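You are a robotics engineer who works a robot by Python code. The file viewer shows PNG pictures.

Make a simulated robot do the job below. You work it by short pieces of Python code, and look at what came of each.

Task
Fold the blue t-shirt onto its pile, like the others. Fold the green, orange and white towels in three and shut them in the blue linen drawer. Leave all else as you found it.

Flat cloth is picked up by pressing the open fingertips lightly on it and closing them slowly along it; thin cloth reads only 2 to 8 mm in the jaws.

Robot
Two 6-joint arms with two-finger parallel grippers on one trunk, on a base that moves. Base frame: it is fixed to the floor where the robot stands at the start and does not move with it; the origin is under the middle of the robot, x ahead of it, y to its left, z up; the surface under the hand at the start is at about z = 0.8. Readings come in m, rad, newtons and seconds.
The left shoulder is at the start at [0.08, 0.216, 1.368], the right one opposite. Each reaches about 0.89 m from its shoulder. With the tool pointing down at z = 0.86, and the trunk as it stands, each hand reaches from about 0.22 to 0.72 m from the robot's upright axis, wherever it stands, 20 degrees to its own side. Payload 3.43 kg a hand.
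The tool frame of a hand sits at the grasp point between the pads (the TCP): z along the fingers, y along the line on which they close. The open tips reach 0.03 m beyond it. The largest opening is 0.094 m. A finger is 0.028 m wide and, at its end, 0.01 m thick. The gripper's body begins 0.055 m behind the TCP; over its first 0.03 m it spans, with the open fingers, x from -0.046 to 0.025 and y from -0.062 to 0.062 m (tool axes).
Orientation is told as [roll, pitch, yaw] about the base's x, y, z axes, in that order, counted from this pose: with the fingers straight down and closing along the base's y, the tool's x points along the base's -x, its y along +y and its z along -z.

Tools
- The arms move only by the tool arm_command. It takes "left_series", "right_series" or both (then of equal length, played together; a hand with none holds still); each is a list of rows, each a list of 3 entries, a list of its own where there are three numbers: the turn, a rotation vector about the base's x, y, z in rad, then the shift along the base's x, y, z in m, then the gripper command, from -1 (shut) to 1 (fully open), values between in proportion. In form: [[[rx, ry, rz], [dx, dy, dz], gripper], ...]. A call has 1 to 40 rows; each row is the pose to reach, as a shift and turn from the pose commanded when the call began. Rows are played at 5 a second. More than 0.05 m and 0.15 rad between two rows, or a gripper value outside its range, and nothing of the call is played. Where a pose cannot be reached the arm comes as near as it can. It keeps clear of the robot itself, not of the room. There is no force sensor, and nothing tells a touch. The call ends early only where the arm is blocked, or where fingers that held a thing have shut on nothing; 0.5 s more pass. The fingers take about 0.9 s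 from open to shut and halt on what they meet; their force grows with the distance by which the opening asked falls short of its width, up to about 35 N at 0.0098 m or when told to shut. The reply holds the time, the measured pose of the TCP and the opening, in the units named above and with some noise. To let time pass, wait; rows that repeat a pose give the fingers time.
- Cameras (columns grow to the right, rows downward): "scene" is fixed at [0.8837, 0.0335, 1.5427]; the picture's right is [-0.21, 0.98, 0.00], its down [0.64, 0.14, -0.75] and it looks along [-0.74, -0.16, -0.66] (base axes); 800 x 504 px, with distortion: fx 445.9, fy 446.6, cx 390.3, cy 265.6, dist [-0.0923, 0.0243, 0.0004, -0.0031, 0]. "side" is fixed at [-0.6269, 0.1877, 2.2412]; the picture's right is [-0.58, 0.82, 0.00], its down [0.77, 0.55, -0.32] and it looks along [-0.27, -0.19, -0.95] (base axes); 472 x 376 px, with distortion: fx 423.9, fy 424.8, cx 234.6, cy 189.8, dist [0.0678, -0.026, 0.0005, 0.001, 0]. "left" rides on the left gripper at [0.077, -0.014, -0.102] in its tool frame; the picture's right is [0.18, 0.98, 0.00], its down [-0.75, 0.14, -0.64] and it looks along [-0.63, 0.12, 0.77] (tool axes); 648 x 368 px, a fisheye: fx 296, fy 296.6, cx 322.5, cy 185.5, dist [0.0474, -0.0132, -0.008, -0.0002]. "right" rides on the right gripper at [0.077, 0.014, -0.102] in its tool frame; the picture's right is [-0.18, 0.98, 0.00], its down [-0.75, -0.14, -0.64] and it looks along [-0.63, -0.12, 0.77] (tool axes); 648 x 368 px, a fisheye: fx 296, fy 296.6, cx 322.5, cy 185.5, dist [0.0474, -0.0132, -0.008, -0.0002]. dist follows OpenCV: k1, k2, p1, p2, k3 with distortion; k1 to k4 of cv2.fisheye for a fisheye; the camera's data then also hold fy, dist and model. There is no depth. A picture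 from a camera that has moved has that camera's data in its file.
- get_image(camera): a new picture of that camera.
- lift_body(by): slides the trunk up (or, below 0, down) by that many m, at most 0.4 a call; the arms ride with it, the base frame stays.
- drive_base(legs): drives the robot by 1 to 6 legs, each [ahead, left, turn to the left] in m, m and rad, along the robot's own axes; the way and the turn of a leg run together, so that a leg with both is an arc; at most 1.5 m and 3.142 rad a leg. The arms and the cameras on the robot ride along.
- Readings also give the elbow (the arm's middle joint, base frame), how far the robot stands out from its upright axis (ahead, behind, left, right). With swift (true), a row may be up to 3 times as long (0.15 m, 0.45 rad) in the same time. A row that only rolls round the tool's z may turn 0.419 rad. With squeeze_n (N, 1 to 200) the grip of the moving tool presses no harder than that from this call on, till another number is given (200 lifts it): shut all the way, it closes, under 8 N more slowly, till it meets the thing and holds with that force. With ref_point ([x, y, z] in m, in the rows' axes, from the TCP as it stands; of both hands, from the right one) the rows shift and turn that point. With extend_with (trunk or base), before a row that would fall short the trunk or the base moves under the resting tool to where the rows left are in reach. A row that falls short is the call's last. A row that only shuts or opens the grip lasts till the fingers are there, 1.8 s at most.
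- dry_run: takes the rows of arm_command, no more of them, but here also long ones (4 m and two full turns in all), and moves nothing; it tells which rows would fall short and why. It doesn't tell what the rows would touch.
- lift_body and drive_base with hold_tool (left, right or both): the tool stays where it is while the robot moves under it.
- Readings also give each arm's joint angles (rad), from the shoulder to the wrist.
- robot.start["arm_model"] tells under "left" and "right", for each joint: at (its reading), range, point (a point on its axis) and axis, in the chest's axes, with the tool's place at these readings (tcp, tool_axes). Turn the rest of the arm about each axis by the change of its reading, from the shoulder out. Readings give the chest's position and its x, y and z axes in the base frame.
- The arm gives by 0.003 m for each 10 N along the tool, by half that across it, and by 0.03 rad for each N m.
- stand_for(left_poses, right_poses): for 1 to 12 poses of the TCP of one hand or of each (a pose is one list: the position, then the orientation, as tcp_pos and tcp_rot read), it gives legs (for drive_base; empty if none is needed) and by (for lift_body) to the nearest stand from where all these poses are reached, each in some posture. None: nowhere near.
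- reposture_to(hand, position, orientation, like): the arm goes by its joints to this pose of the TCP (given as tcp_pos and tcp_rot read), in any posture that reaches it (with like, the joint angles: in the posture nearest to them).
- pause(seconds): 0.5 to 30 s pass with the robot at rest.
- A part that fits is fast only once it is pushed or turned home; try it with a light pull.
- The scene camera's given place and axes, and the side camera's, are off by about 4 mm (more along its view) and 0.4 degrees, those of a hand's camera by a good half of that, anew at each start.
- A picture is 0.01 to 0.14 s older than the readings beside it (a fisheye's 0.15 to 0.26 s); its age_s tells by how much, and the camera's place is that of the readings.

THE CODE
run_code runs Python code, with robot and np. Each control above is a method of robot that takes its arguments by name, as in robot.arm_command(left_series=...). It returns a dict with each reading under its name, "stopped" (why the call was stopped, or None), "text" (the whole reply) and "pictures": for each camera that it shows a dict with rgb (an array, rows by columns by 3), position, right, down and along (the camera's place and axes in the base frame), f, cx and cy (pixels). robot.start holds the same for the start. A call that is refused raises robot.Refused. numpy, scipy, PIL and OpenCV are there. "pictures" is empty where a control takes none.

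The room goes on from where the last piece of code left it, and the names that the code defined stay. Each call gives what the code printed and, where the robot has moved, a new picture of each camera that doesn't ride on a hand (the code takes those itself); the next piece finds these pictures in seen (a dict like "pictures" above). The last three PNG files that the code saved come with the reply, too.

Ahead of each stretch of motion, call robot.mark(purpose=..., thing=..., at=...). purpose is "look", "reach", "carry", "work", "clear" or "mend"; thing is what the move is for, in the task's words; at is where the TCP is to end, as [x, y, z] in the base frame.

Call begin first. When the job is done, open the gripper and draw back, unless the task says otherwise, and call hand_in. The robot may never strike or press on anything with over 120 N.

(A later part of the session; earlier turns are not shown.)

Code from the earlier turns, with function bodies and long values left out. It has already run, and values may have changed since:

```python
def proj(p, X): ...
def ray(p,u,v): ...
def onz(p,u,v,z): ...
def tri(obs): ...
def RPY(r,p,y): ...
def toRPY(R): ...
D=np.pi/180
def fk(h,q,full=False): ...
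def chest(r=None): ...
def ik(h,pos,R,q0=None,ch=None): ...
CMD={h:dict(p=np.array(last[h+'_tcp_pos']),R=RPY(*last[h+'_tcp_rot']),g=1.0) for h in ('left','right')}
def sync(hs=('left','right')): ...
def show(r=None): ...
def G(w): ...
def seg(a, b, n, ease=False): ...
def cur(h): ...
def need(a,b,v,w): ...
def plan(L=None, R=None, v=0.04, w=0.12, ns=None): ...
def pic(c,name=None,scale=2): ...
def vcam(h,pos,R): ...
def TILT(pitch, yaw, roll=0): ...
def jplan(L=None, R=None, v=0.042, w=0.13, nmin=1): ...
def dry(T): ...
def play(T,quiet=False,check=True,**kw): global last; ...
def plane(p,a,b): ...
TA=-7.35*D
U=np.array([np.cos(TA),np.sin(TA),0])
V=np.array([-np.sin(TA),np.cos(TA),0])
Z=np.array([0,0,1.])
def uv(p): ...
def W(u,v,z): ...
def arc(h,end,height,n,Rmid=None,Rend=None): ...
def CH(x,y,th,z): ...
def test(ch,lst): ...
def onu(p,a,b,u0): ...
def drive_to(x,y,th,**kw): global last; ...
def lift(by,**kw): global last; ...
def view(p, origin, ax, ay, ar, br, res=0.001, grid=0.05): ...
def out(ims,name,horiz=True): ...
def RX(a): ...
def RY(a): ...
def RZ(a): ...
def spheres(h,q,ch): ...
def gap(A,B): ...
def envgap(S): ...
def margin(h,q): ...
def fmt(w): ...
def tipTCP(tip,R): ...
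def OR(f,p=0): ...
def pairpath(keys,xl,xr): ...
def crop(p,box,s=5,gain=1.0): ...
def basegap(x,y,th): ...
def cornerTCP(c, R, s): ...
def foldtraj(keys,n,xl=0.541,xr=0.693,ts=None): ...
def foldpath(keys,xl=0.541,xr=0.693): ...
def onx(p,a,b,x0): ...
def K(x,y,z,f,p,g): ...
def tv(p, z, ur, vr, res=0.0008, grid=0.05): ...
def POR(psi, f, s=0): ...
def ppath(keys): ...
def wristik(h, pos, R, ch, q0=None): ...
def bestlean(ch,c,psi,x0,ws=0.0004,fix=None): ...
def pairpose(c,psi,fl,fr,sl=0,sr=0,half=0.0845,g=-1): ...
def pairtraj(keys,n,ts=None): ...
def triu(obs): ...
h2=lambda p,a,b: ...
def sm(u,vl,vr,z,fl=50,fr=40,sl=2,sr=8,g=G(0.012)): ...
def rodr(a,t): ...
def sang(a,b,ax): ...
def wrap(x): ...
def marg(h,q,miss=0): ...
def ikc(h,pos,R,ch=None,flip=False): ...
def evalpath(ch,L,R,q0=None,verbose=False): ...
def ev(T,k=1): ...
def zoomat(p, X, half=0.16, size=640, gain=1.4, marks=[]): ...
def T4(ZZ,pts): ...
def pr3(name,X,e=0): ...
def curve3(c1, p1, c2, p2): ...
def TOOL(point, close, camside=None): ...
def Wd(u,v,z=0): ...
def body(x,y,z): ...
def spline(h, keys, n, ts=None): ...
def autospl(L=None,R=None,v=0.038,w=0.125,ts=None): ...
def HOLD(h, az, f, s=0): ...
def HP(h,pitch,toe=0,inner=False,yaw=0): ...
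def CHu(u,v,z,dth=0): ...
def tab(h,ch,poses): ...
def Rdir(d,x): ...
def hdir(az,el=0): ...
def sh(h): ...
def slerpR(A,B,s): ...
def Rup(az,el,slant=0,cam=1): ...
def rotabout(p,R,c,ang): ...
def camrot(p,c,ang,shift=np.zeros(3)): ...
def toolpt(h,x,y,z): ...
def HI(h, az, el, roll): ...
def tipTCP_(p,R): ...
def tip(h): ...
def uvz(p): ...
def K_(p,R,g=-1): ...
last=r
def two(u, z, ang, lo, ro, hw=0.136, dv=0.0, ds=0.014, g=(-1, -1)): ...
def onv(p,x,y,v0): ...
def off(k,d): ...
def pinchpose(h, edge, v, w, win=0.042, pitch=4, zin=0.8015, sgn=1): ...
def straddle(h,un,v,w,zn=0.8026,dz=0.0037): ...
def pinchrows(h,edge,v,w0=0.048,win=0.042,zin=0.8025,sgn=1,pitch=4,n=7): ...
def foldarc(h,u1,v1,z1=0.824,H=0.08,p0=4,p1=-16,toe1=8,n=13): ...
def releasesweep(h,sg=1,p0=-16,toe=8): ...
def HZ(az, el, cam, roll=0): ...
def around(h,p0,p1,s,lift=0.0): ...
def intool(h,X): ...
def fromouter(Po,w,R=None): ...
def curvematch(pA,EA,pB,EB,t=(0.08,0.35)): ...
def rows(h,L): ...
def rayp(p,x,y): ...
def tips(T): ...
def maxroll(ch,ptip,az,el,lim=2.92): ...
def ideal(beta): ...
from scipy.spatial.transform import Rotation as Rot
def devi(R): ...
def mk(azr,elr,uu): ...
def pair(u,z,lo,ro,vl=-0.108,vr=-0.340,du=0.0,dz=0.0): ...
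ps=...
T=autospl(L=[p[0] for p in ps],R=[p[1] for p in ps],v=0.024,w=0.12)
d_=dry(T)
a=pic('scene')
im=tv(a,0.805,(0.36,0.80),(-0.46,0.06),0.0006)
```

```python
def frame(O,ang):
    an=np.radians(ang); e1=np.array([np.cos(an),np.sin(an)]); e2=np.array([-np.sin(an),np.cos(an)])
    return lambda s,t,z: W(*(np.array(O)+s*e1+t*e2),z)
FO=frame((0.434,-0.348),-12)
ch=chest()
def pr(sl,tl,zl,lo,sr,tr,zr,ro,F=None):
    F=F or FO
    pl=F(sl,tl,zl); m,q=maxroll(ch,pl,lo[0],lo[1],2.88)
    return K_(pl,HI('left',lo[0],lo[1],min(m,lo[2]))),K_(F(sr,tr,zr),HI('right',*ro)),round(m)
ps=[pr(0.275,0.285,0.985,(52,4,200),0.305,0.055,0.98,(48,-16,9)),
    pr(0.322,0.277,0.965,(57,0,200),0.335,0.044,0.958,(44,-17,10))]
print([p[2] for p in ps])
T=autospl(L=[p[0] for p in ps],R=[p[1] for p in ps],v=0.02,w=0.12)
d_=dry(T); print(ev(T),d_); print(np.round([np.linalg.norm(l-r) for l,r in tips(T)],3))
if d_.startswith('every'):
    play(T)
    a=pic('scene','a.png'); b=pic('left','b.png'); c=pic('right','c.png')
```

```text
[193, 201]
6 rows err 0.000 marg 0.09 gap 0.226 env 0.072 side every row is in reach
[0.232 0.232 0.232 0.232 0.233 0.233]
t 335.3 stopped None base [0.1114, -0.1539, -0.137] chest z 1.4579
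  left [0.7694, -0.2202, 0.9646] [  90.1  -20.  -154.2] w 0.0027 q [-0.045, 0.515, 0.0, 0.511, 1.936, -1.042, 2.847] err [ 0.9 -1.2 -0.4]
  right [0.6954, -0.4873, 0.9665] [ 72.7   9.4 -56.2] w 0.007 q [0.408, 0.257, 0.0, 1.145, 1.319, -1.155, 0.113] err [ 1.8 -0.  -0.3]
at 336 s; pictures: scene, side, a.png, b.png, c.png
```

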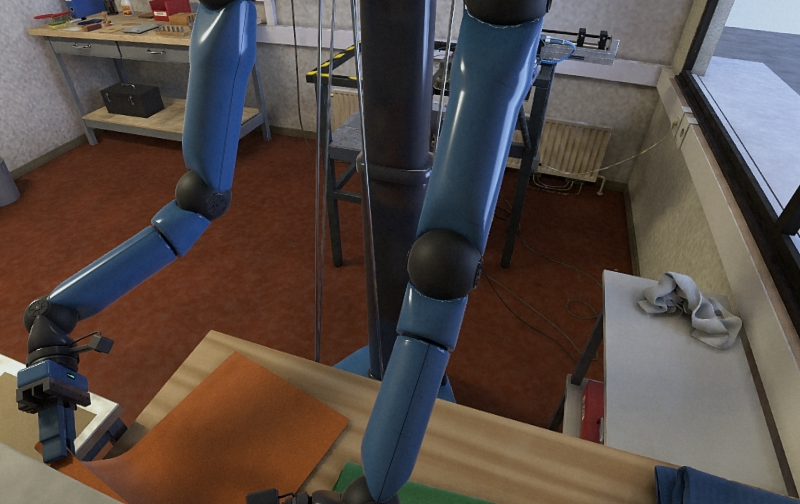

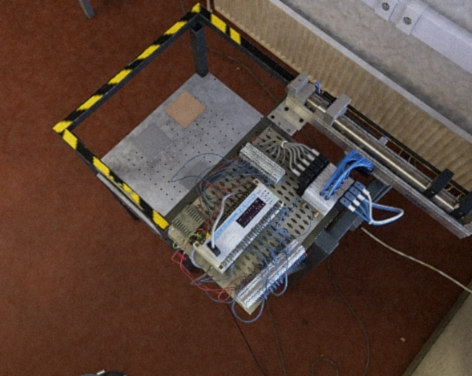

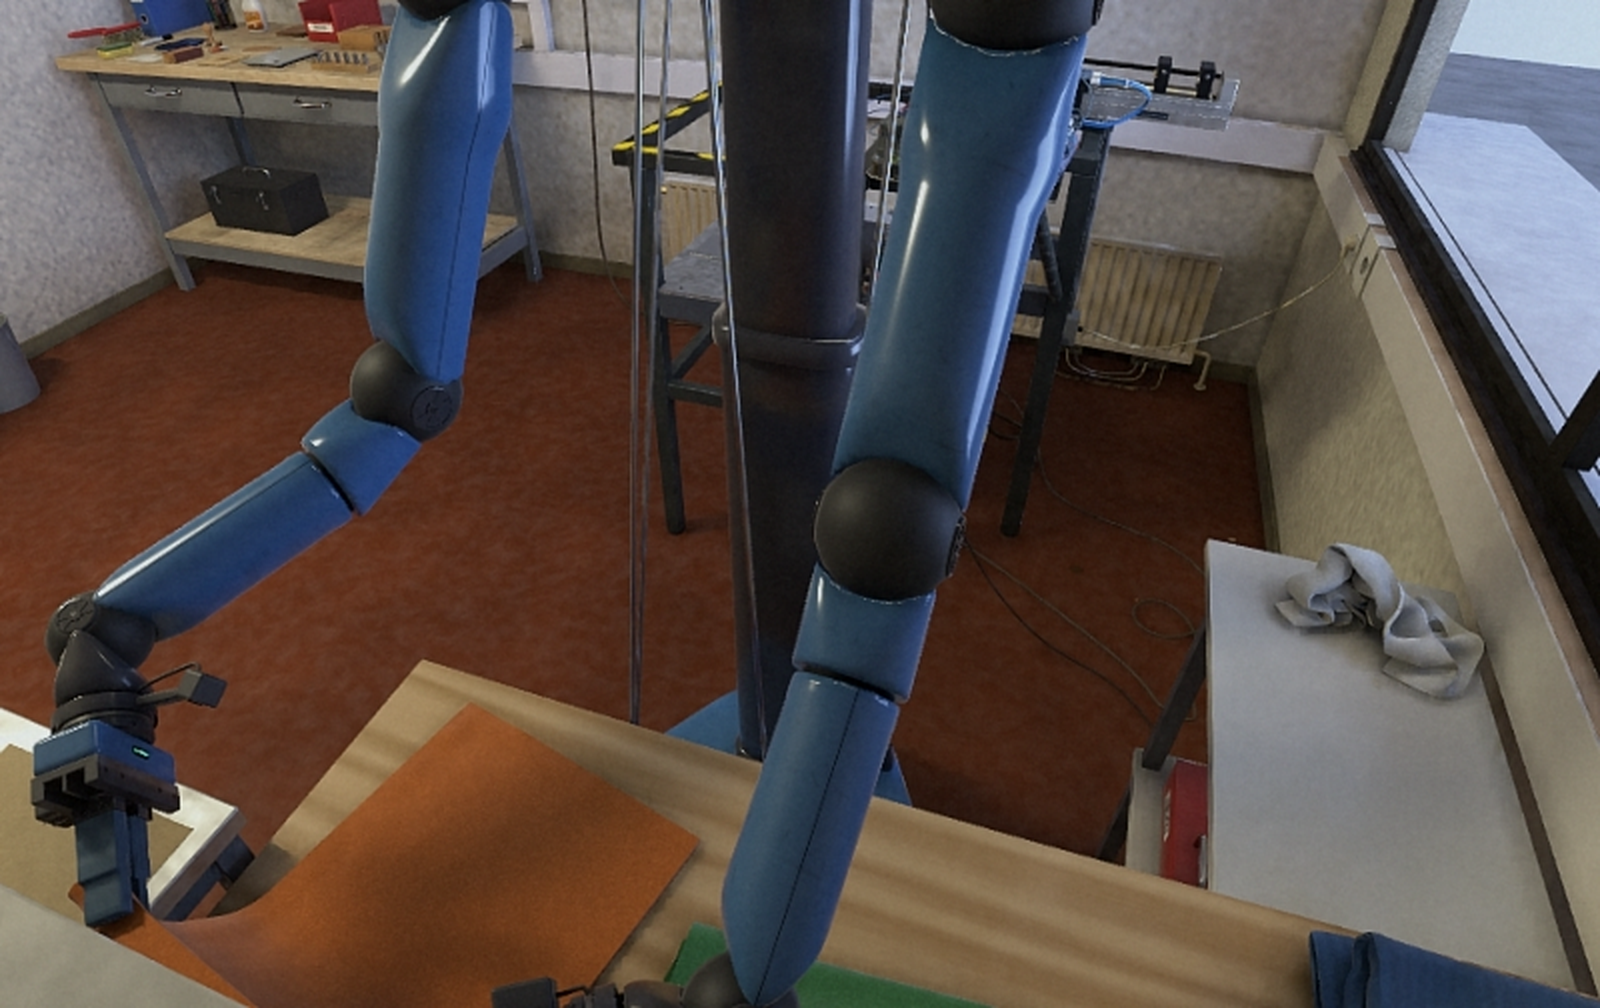

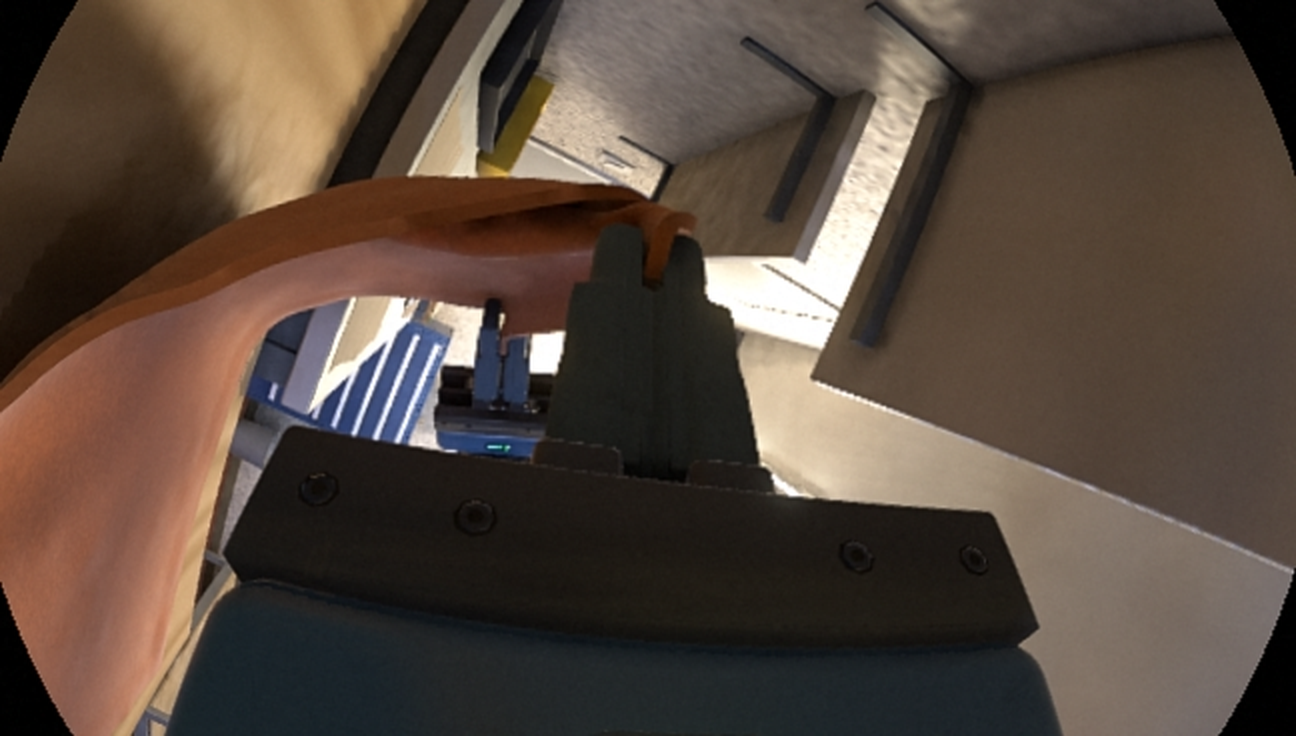

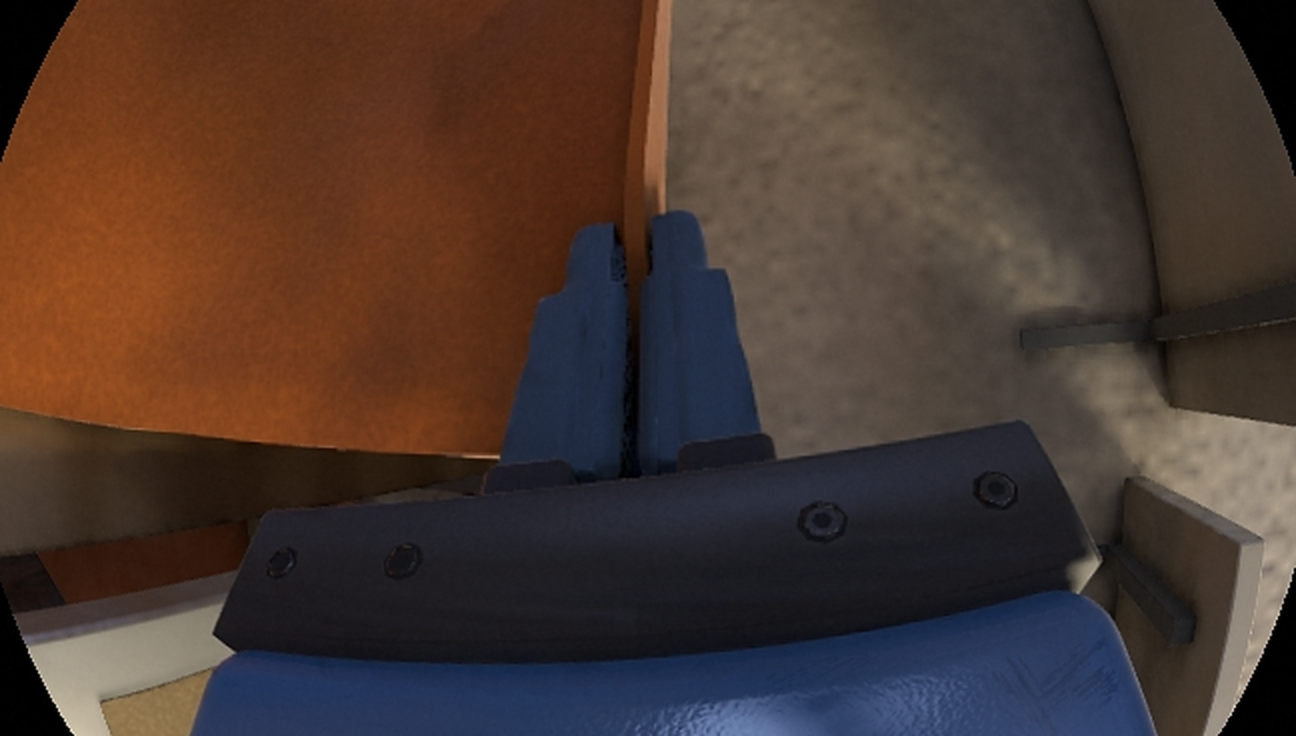

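```python
ps=[pr(0.300,0.277,0.928,(60,-8,200),0.318,0.043,0.921,(45,-21,12)),
    pr(0.248,0.277,0.886,(64,-18,200),0.268,0.042,0.874,(47,-26,14)),
    pr(0.188,0.277,0.852,(68,-27,200),0.210,0.042,0.834,(50,-31,16))]
print([p[2] for p in ps])
T=autospl(L=[p[0] for p in ps],R=[p[1] for p in ps],v=0.02,w=0.12)
d_=dry(T); print(ev(T),d_); print(np.round([np.linalg.norm(l-r) for l,r in tips(T)],3))
def lowpts(p,R):
    pts=[p+R@np.array([x,y,z]) for x in (-0.046,0.025) for y in (-0.062,0.062) for z in (-0.055,-0.085,-0.12)]
    pts+=[p+R@np.array([0.09,y,-0.102]) for y in (-0.03,0.03)]
    pts=sorted(pts,key=lambda q:q[2])
    return [uvz(q) for q in pts[:3]]
print(lowpts(*T['left'][-1][:2]),lowpts(*T['right'][-1][:2]))
```

```text
[194, 183, 175]
9 rows err 0.000 marg 0.13 gap 0.228 env 0.005 side every row is in reach
[0.234 0.235 0.235 0.236 0.236 0.236 0.236 0.237 0.237]
[array([ 0.598, -0.034,  0.832]), array([ 0.665, -0.01 ,  0.837]), array([ 0.588, -0.009,  0.846])] [array([ 0.598, -0.452,  0.816]), array([ 0.582, -0.472,  0.831]), array([ 0.552, -0.401,  0.833])]
at 336 s; pictures: scene, side
```

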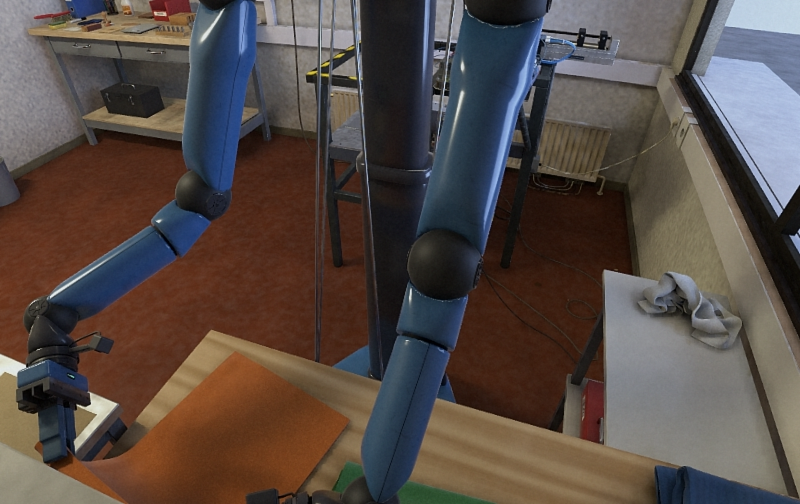

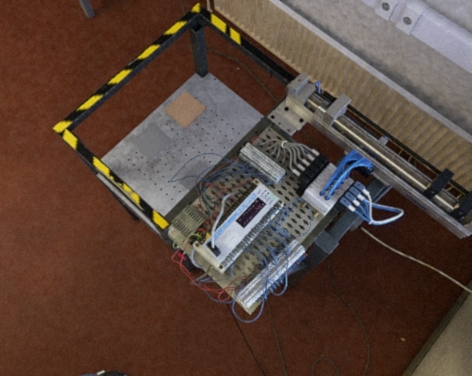

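```python
ps=[pr(0.300,0.277,0.929,(60,-9,200),0.318,0.043,0.922,(39,-27,14)),
    pr(0.248,0.277,0.889,(65,-20,200),0.268,0.042,0.876,(35,-36,18)),
    pr(0.188,0.277,0.856,(70,-31,200),0.210,0.042,0.831,(33,-42,22))]
print([p[2] for p in ps])
T=autospl(L=[p[0] for p in ps],R=[p[1] for p in ps],v=0.02,w=0.12)
d_=dry(T); e_=ev(T); print(e_,d_)
for i in (-4,-3,-2,-1): print(lowpts(*T['left'][i][:2])[:2],lowpts(*T['right'][i][:2])[:2])
```

```text
[192, 179, 170]
9 rows err 0.000 marg 0.12 gap 0.226 env 0.039 side every row is in reach
[array([ 0.642, -0.05 ,  0.855]), array([ 0.707, -0.022,  0.858])] [array([ 0.616, -0.444,  0.86 ]), array([ 0.596, -0.457,  0.878])]
[array([ 0.63 , -0.042,  0.849]), array([ 0.696, -0.017,  0.854])] [array([ 0.598, -0.439,  0.85 ]), array([ 0.579, -0.452,  0.869])]
[array([ 0.618, -0.034,  0.844]), array([ 0.685, -0.012,  0.852])] [array([ 0.581, -0.434,  0.841]), array([ 0.558, -0.369,  0.861])]
[array([ 0.606, -0.026,  0.841]), array([ 0.674, -0.008,  0.851])] [array([ 0.564, -0.428,  0.832]), array([ 0.543, -0.364,  0.852])]
at 336 s; pictures: scene, side
```

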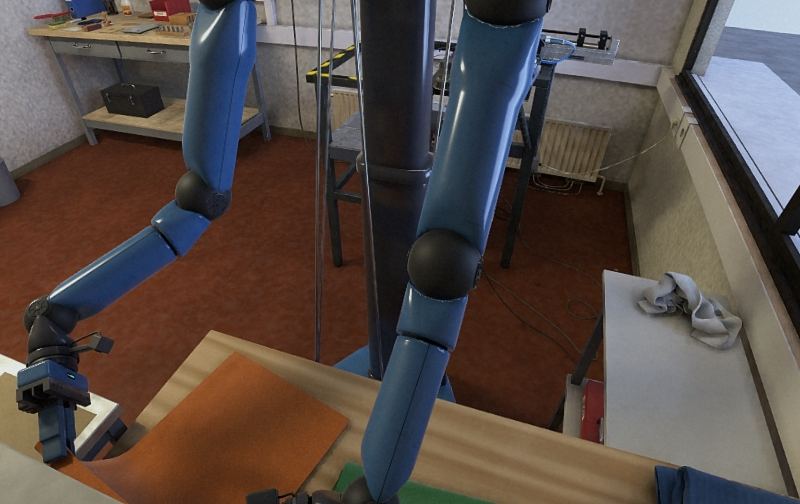

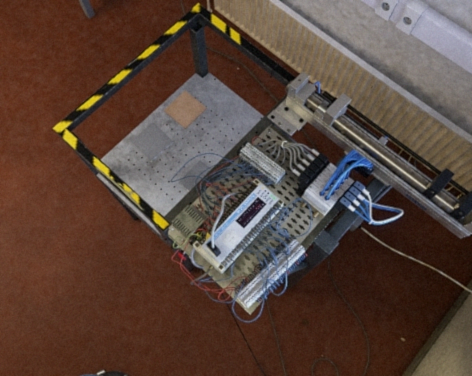

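```python
robot.mark(purpose='work',thing='orange towel',at=[float(x) for x in T['right'][-1][0]])
play(T)
a=pic('scene'); b=pic('left','b.png'); c=pic('right','c.png')
out([zoomat(a,W(0.62,-0.23,0.82),0.22,1000,1.8)['show']],'a.png')
```

```text
t 338.4 stopped None base [0.1113, -0.1539, -0.137] chest z 1.4579
  left [0.6496, -0.1767, 0.8713] [  59.1    8.2 -172. ] w 0.0027 q [0.0, 0.171, 0.0, 1.091, 1.117, -1.112, 2.873] err [ 0.2 -0.2 -0.2]
  right [0.5783, -0.4403, 0.8506] [ 46.   16.3 -79.5] w 0.007 q [0.298, -0.099, 0.0, 1.447, 0.812, -0.915, 0.705] err [ 0.4 -0.  -0.5]
at 339 s; pictures: scene, side, b.png, c.png, a.png
```

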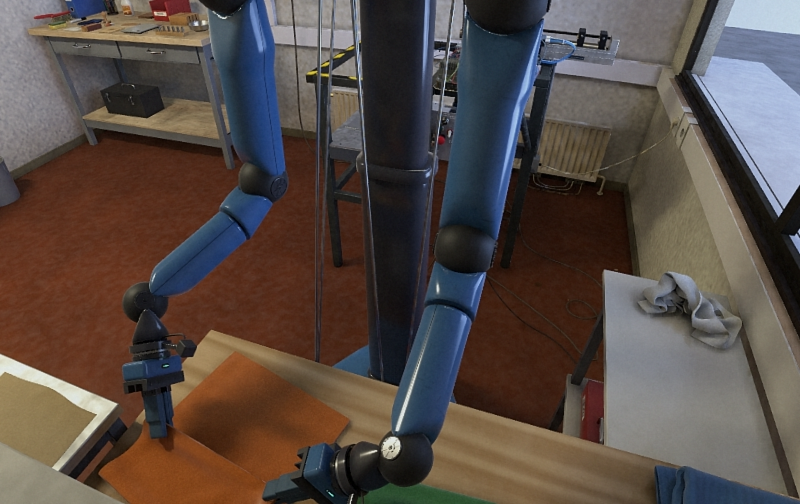

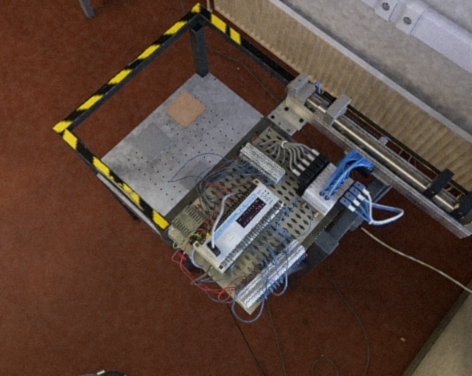

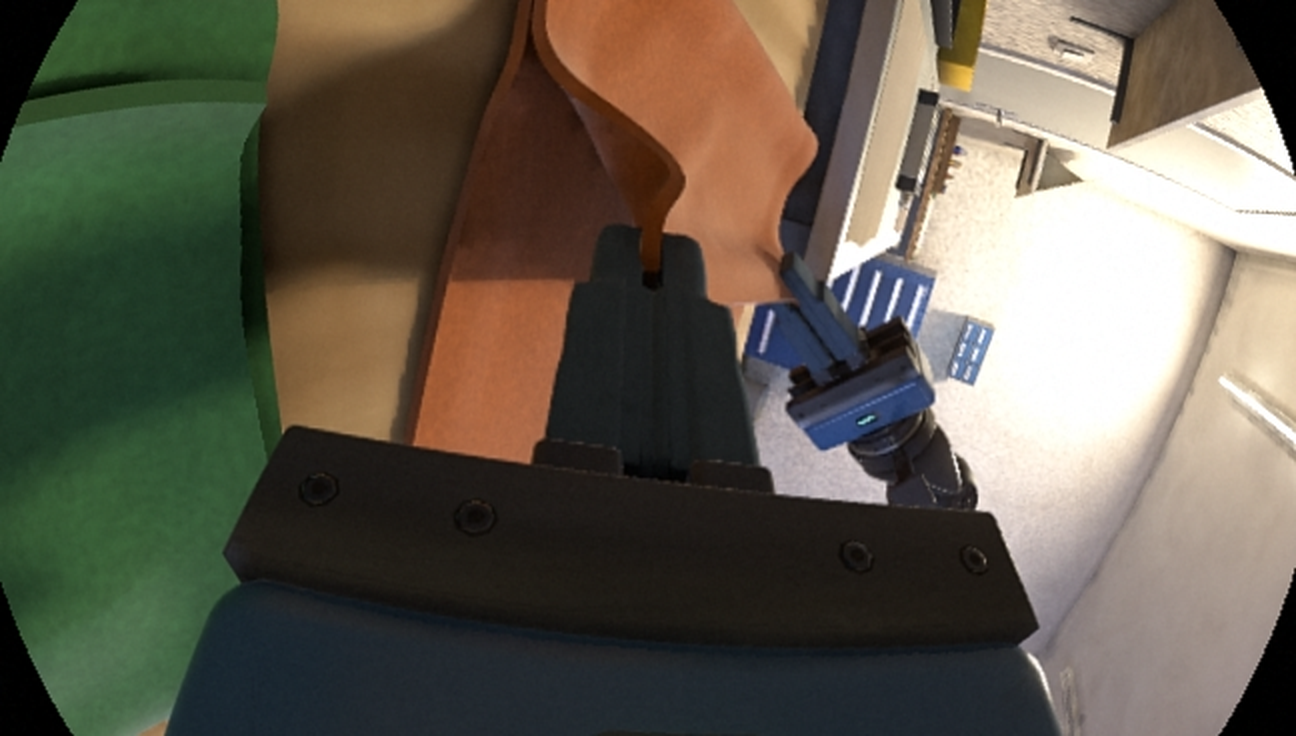

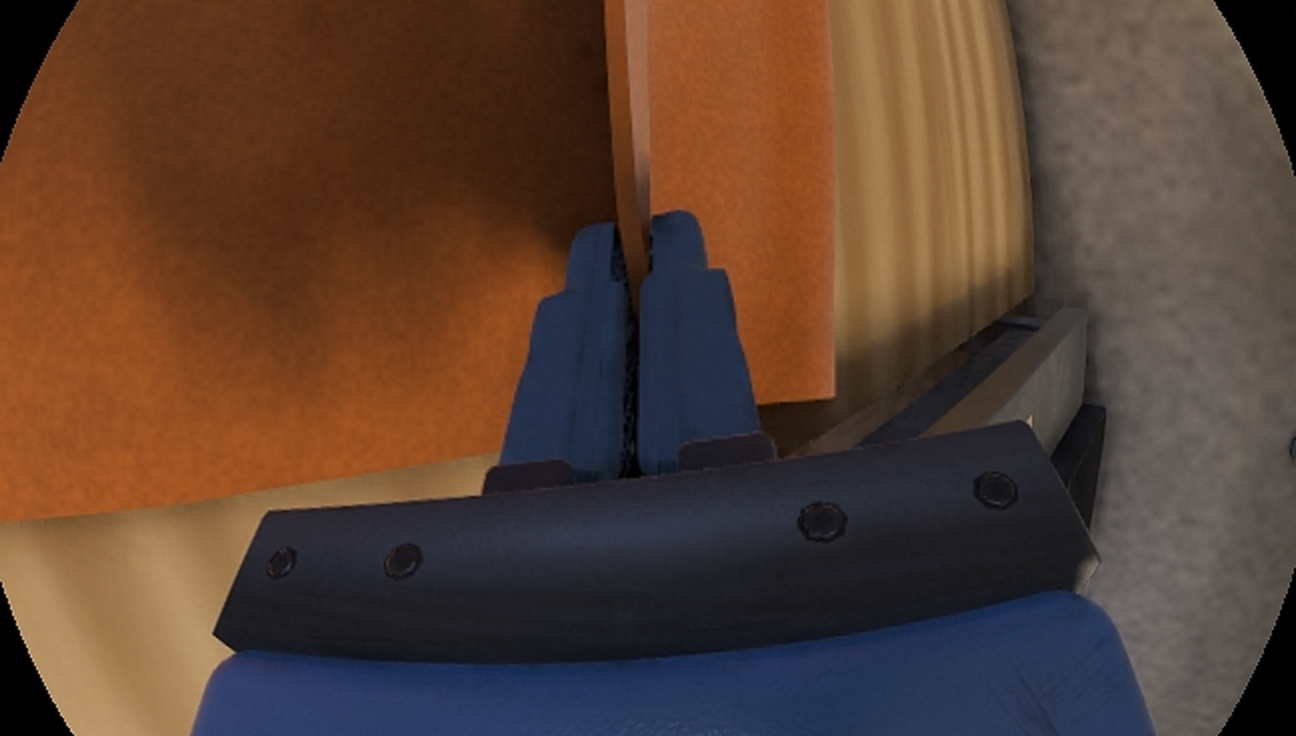

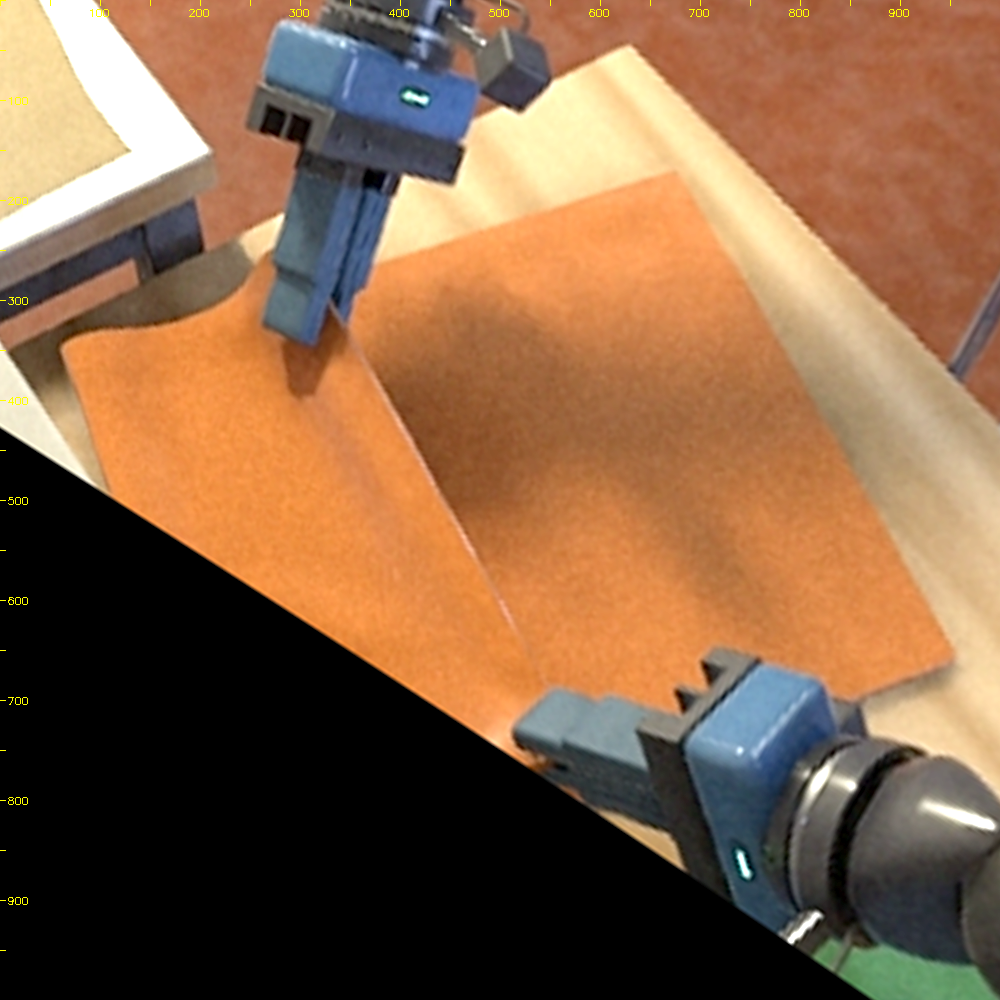

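```python
def st(P,O=(0.434,-0.348),ang=-12):
    an=np.radians(ang); q=uv(P)[:2] if len(np.shape(P))==1 else None
    d=np.array(uvz(P)[:2])-np.array(O)
    return np.round([d@[np.cos(an),np.sin(an)],d@[-np.sin(an),np.cos(an)],P[2]],3)
za=zoomat(a,W(0.62,-0.23,0.82),0.22,1000,1.8)
print('free R',st(onz(za,676,171,0.805)),'free L',st(onz(za,956,661,0.805)))
print('fold R end (scene)',st(onz(za,63,347,0.818)),'fold',st(onz(za,108,490,0.818)))
print('fold R end (right cam)',st(onz(c,417,198,0.82)),st(onz(c,414,2,0.82)))
print('tri',st(tri([(za,64,346),(c,417,198)])[0]))
print('hem scene',st(onz(za,345,322,0.845)),st(onz(za,440,480,0.845)),st(onz(za,540,670,0.853)))
print('R edge',st(onz(c,5,260,0.805)),st(onz(c,240,228,0.805)),'L edge',st(onz(b,206,222,0.805)),st(onz(b,247,45,0.805)))
print('corner in tool',st(toolpt('right',0.012,0,0.002)),st(toolpt('left',0,0,0.012)))
```

```text
free R [-0.001 -0.002  0.805] free L [0.003 0.293 0.805]
fold R end (scene) [0.314 0.    0.818] fold [0.316 0.083 0.818]
fold R end (right cam) [ 0.318 -0.003  0.82 ] [0.311 0.157 0.82 ]
tri [ 0.314 -0.001  0.821]
hem scene [0.193 0.055 0.845] [0.183 0.15  0.845] [0.18  0.254 0.853]
R edge [ 0.052 -0.007  0.805] [ 0.175 -0.007  0.805] L edge [0.123 0.294 0.805] [0.227 0.297 0.805]
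corner in tool [0.19  0.037 0.853] [0.18  0.29  0.865]
at 339 s; pictures: none, as the robot has not moved
```

```python
def desc(k,istip=False):
    p,R,g=k; t=p if istip else p+R[:,2]*0.03
    ax=lambda w: np.round([w@U,w@V,w[2]],2)
    return 'tip %s d %s x %s w %.4f'%(np.round([t@U,t@V,t[2]],4),ax(R[:,2]),ax(R[:,0]),(g+1)/2*0.094)
print(desc(pinchpose('left',0.42,0.25,0.048)))
for k in pinchrows('left',0.42,0.25): print(' pr',desc(k))
for k in pinchrows('right',0.42,0.0)[:1]: print(' prR',desc(k))
```

```text
tip [0.4381 0.25   0.7998] d [ 0.07  0.   -1.  ] x [-0. -1.  0.] w 0.0480
 pr tip [0.4381 0.25   0.8048] d [ 0.07  0.   -1.  ] x [-0. -1.  0.] w 0.0480
 pr tip [0.4381 0.25   0.8008] d [ 0.07  0.   -1.  ] x [-0. -1.  0.] w 0.0480
 pr tip [0.4399 0.25   0.801 ] d [ 0.07  0.   -1.  ] x [-0. -1.  0.] w 0.0417
 pr tip [0.4431 0.25   0.8012] d [ 0.07  0.   -1.  ] x [-0. -1.  0.] w 0.0354
 pr tip [0.4462 0.25   0.8014] d [ 0.07  0.   -1.  ] x [-0. -1.  0.] w 0.0291
 pr tip [0.4493 0.25   0.8016] d [ 0.07  0.   -1.  ] x [-0. -1.  0.] w 0.0229
 pr tip [0.4525 0.25   0.8018] d [ 0.07  0.   -1.  ] x [-0. -1.  0.] w 0.0166
 pr tip [0.4556 0.25   0.8021] d [ 0.07  0.   -1.  ] x [-0. -1.  0.] w 0.0103
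 pr tip [0.4588 0.25   0.8023] d [ 0.07  0.   -1.  ] x [-0. -1.  0.] w 0.0000
 pr tip [0.459  0.25   0.8023] d [ 0.07  0.   -1.  ] x [-0. -1.  0.] w 0.0000
 prR tip [ 0.4381 -0.      0.8048] d [ 0.07  0.   -1.  ] x [0. 1. 0.] w 0.0480
at 339 s; pictures: none, as the robot has not moved
```

```python
from contextlib import contextmanager
U0,V0,TA0=U.copy(),V.copy(),TA
@contextmanager
def turned(ang):
    global U,V,TA
    Rz=Rot.from_rotvec(Z*ang*D).as_matrix()
    U,V,TA=Rz@U0,Rz@V0,TA0+ang*D
    try: yield
    finally: U,V,TA=U0,V0,TA0
print(TA0)
Ow=W(0.434,-0.348,0)
with turned(-12):
    ou,ov=uv(Ow); print(ou,ov)
    preL=pinchpose('left',ou+0.002,ov+0.277,0.048); preR=pinchpose('right',ou,ov+0.013,0.048)
    endL=K_(W(ou+0.255,ov+0.277,0.824),HP('left',-16,8,True)); endR=K_(W(ou+0.255,ov+0.013,0.824),HP('right',-16,8,True))
bx,by,bt=last['robot x, y, heading']
for cz in (1.40,1.36,1.33):
    ch_=CH(bx,by,bt,cz); print(cz)
    tab('left',ch_,[('pre',preL[0],preL[1]),('end',endL[0],endL[1])]); tab('right',ch_,[('pre',preR[0],preR[1]),('end',endR[0],endR[1])])
```

```text
-0.1282817000215832
0.4969 -0.2502
1.4
  pre      [-0.49 -0.09  0.    1.77 -0.02 -1.61  1.86] miss 0.000 marg 0.39 env 0.077 table | flip [ 3.12  1.61 -1.28] -0.26
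  end      [-0.3   0.94  0.    0.25  0.17 -1.46  1.64] miss 0.036 marg -0.46 env 0.104 shelf | flip [-2.98  1.46 -1.5 ] -0.47
  pre      [-0.09 -0.35  0.    1.99 -0.02 -1.58  1.86] miss 0.000 marg 0.43 env 0.077 table | flip [ 3.12  1.58 -1.28] -0.26
  end      [ 0.14  0.57  0.    0.9   0.16 -1.74  1.66] miss 0.000 marg 0.27 env 0.043 side | flip [-2.98  1.74 -1.48] -0.12
1.36
  pre      [-0.49 -0.09  0.    1.89 -0.02 -1.74  1.86] miss 0.000 marg 0.27 env 0.077 table | flip [ 3.12  1.74 -1.29] -0.26
  end      [-0.3   0.99  0.    0.25  0.17 -1.51  1.65] miss 0.017 marg -0.27 env 0.096 table | flip [-2.98  1.51 -1.49] -0.29
  pre      [-0.09 -0.34  0.    2.12 -0.02 -1.71  1.86] miss 0.000 marg 0.30 env 0.077 table | flip [ 3.12  1.71 -1.28] -0.26
  end      [ 0.14  0.55  0.    1.06  0.16 -1.88  1.68] miss 0.000 marg 0.13 env 0.043 side | flip [-2.98  1.88 -1.46] -0.11
1.33
  pre      [-0.49 -0.07  0.    1.97 -0.02 -1.83  1.85] miss 0.000 marg 0.17 env 0.077 table | flip [ 3.12  1.83 -1.29] -0.26
  end      [-0.3   1.03  0.    0.25  0.17 -1.55  1.66] miss 0.005 marg -0.14 env 0.090 table | flip [-2.98  1.55 -1.48] -0.16
  pre      [-0.09 -0.33  0.    2.2  -0.02 -1.8   1.86] miss 0.000 marg 0.20 env 0.077 table | flip [ 3.12  1.8  -1.28] -0.26
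  end      [ 0.14  0.55  0.    1.16  0.17 -1.98  1.7 ] miss 0.000 marg 0.03 env 0.043 side | flip [-2.97  1.98 -1.44] -0.11
at 339 s; pictures: none, as the robot has not moved
```

```python
pl,Rl,_=cur('left'); pr_,Rr,_=cur('right')
tl,tr=tip('left'),tip('right')
g18,g22=G(0.018),G(0.022)
T0=plan(L=[(pl,Rl,g18)],R=[(pr_,Rr,g22)])
def mid(R0,R1,s): return Rot.from_rotvec(Rot.from_matrix(R1@R0.T).as_rotvec()*s).as_matrix()@R0
hi=Z*0.145
tLp=preL[0]+preL[1][:,2]*0.03+hi; tRp=preR[0]+preR[1][:,2]*0.03+hi
KL=[K_(tl-0.028*Rl[:,2]+Z*0.002,Rl,g18),K_(tl-0.055*Rl[:,2]+Z*0.012,mid(Rl,preL[1],0.08),G(0.024)),K_(0.5*(tl-0.055*Rl[:,2])+0.5*tLp+Z*0.022+V*0.015,mid(Rl,preL[1],0.55),G(0.04)),K_(tLp,preL[1],preL[2])]
KR=[K_(tr-0.030*Rr[:,2],Rr,g22),K_(tr-0.065*Rr[:,2]+Z*0.002,mid(Rr,preR[1],0.08),G(0.026)),K_(0.5*(tr-0.065*Rr[:,2])+0.5*tRp+Z*0.018,mid(Rr,preR[1],0.55),G(0.04)),K_(tRp,preR[1],preR[2])]
print(np.degrees(Rot.from_matrix(preL[1]@Rl.T).magnitude()))
sv={h:dict(CMD[h]) for h in CMD}
CMD['left']['g']=g18; CMD['right']['g']=g22
T1=autospl(L=KL,R=KR,v=0.024,w=0.125)
for h in CMD: CMD[h].update(sv[h])
T={h:T0[h]+T1[h] for h in T0}
print(ev(T),dry(T))
print([np.round(ikc('left',k[0],k[1],chest())[0][6],2) for k in T['left']])
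```

```text
122.89778010502661
20 rows err 0.000 marg 0.10 gap 0.060 env 0.040 side every row is in reach
[np.float64(2.88), np.float64(2.91), np.float64(2.9), np.float64(2.86), np.float64(2.81), np.float64(2.76), np.float64(2.7), np.float64(2.64), np.float64(2.58), np.float64(2.51), np.float64(2.45), np.float64(2.38), np.float64(2.3), np.float64(2.23), np.float64(2.16), np.float64(2.09), np.float64(2.03), np.float64(1.97), np.float64(1.91), np.float64(1.86)]
at 339 s; pictures: scene, side
```

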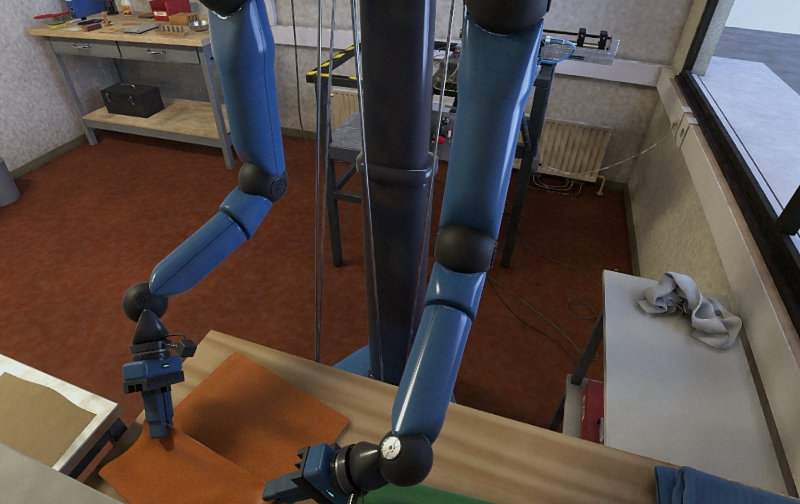

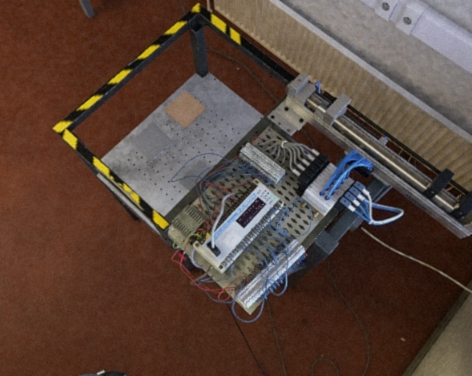

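```python
robot.mark(purpose='reach',thing='orange towel',at=[float(x) for x in preR[0]])
play(T)
a=pic('scene'); b=pic('left','b.png'); c=pic('right','c.png')
out([zoomat(a,W(0.62,-0.23,0.82),0.22,1000,1.8)['show']],'a.png')
```

```text
t 343.9 stopped None base [0.1114, -0.1539, -0.137] chest z 1.4579
  left [0.4959, -0.1455, 0.9747] [-4.1  0.  70.7] w 0.0476 q [-0.497, -0.072, 0.0, 2.03, -0.021, -1.888, 1.859] err [ 1.2 -0.2 -0.1]
  right [0.4061, -0.394, 0.9748] [ 4.100e+00  1.000e-01 -1.093e+02] w 0.048 q [-0.091, -0.337, 0.0, 2.262, -0.021, -1.857, 1.857] err [ 0.8 -0.3  0. ]
at 344 s; pictures: scene, side, b.png, c.png, a.png
```

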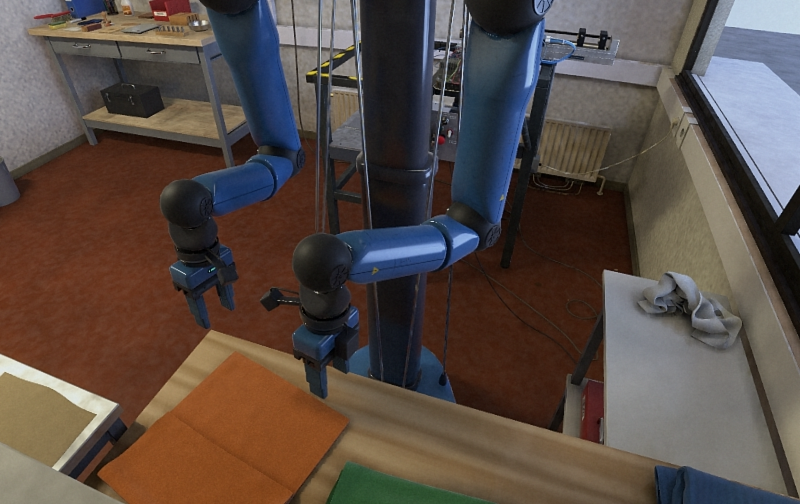

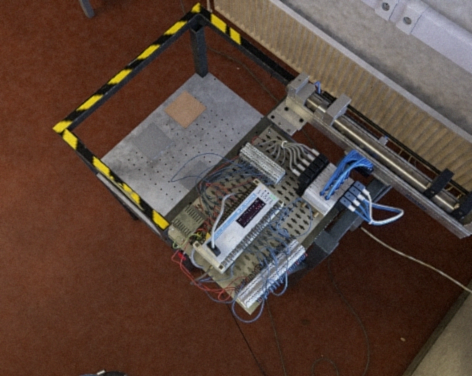

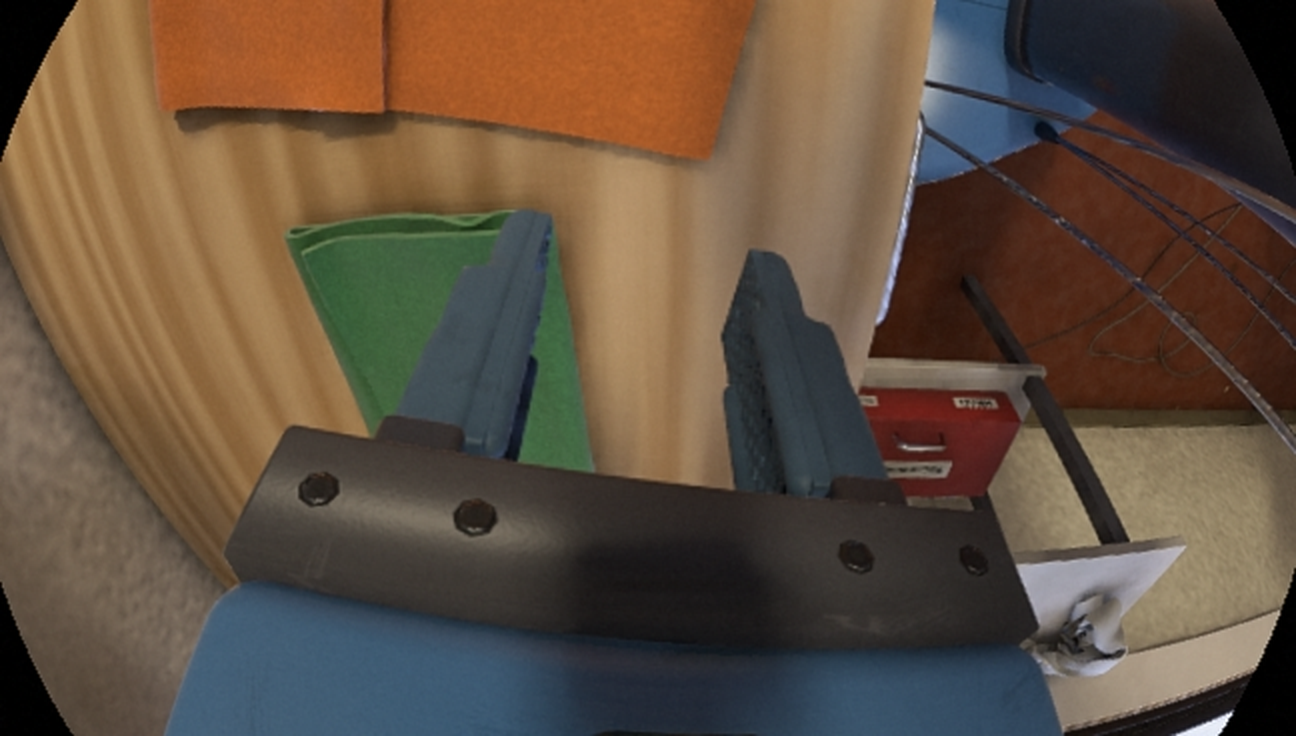

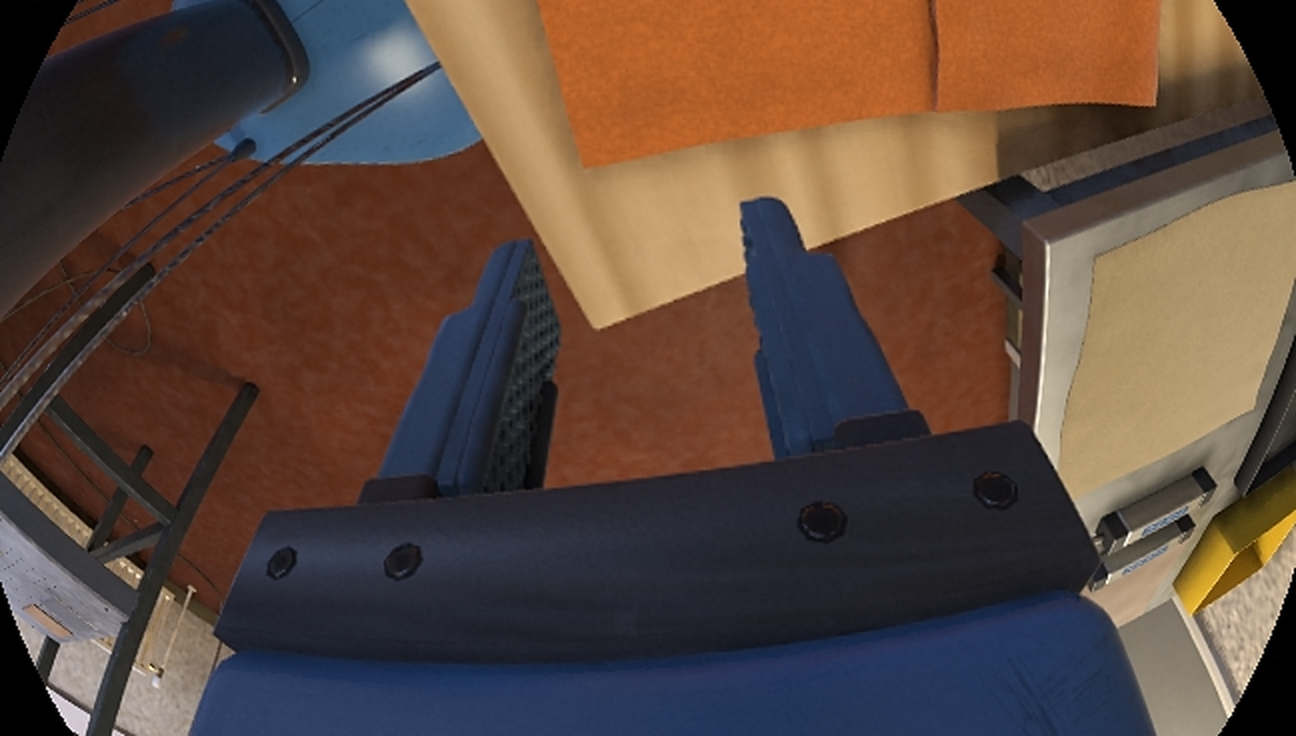

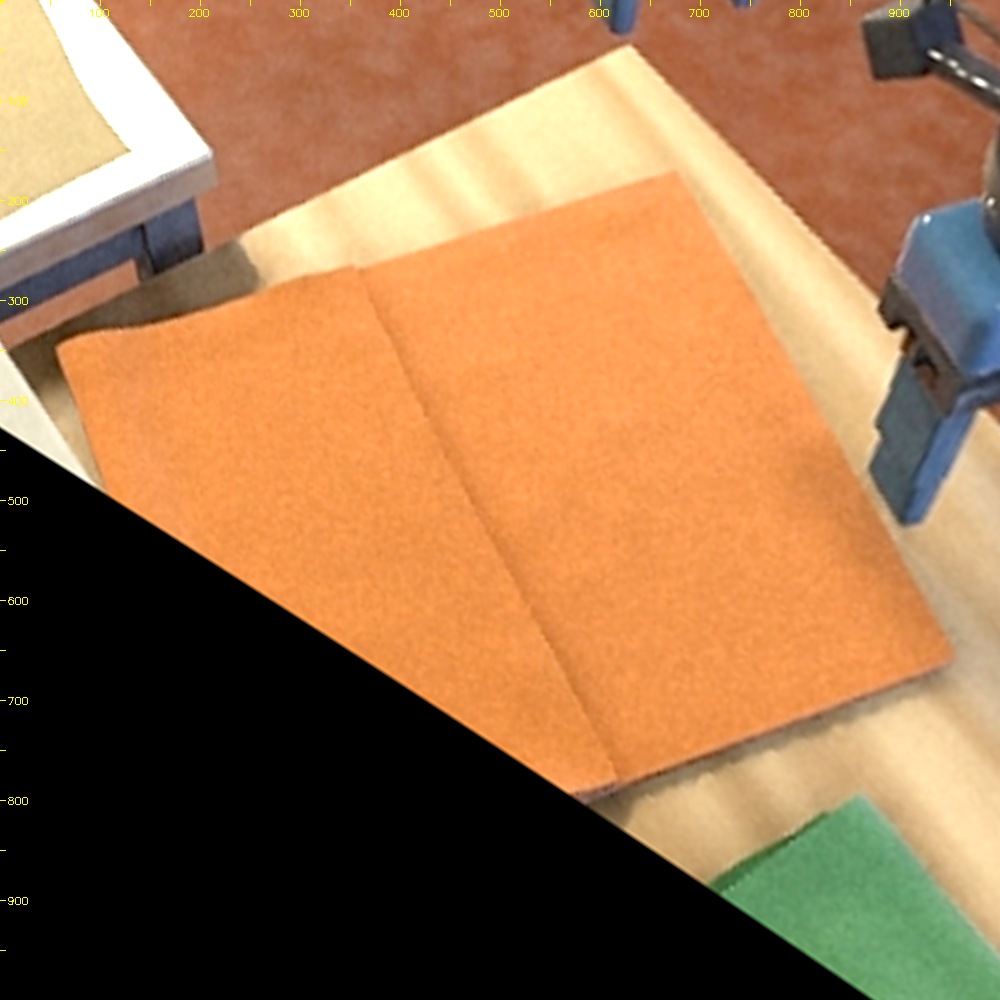

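```python
print('L',st(onz(b,355.5,79.5,0.805)),st(onz(b,193,56,0.81)),st(onz(b,80,54,0.82)))
print('R',st(onz(c,292,84,0.805)),st(onz(c,468,55,0.81)),st(onz(c,578.5,52.5,0.82)))
print('green corners',uvz(onz(b,143,118,0.82)),uvz(onz(b,262,105,0.82)),uvz(onz(b,296,235,0.815)))
bL0,bR0=b,c
lift(-0.11)
b=pic('left','b.png'); c=pic('right','c.png')
```

```text
L [-0.002  0.29   0.805] [0.157 0.291 0.81 ] [0.303 0.292 0.82 ]
R [-0.003 -0.004  0.805] [ 0.172 -0.     0.81 ] [0.324 0.002 0.82 ]
green corners [ 0.724 -0.036  0.82 ] [ 0.581 -0.044  0.82 ] [0.563 0.146 0.815]
t 345.8 stopped None base [0.1114, -0.1539, -0.137] chest z 1.3478
  left [0.4959, -0.1459, 0.8649] [-4.1  0.  70.7] w 0.0476 q [-0.497, -0.072, 0.0, 2.03, -0.021, -1.888, 1.861] err [0. 0. 0.]
  right [0.4068, -0.3943, 0.8653] [   4.1    0.  -109.3] w 0.048 q [-0.091, -0.335, 0.0, 2.262, -0.021, -1.859, 1.855] err [0. 0. 0.]
at 346 s; pictures: scene, side, b.png, c.png
```

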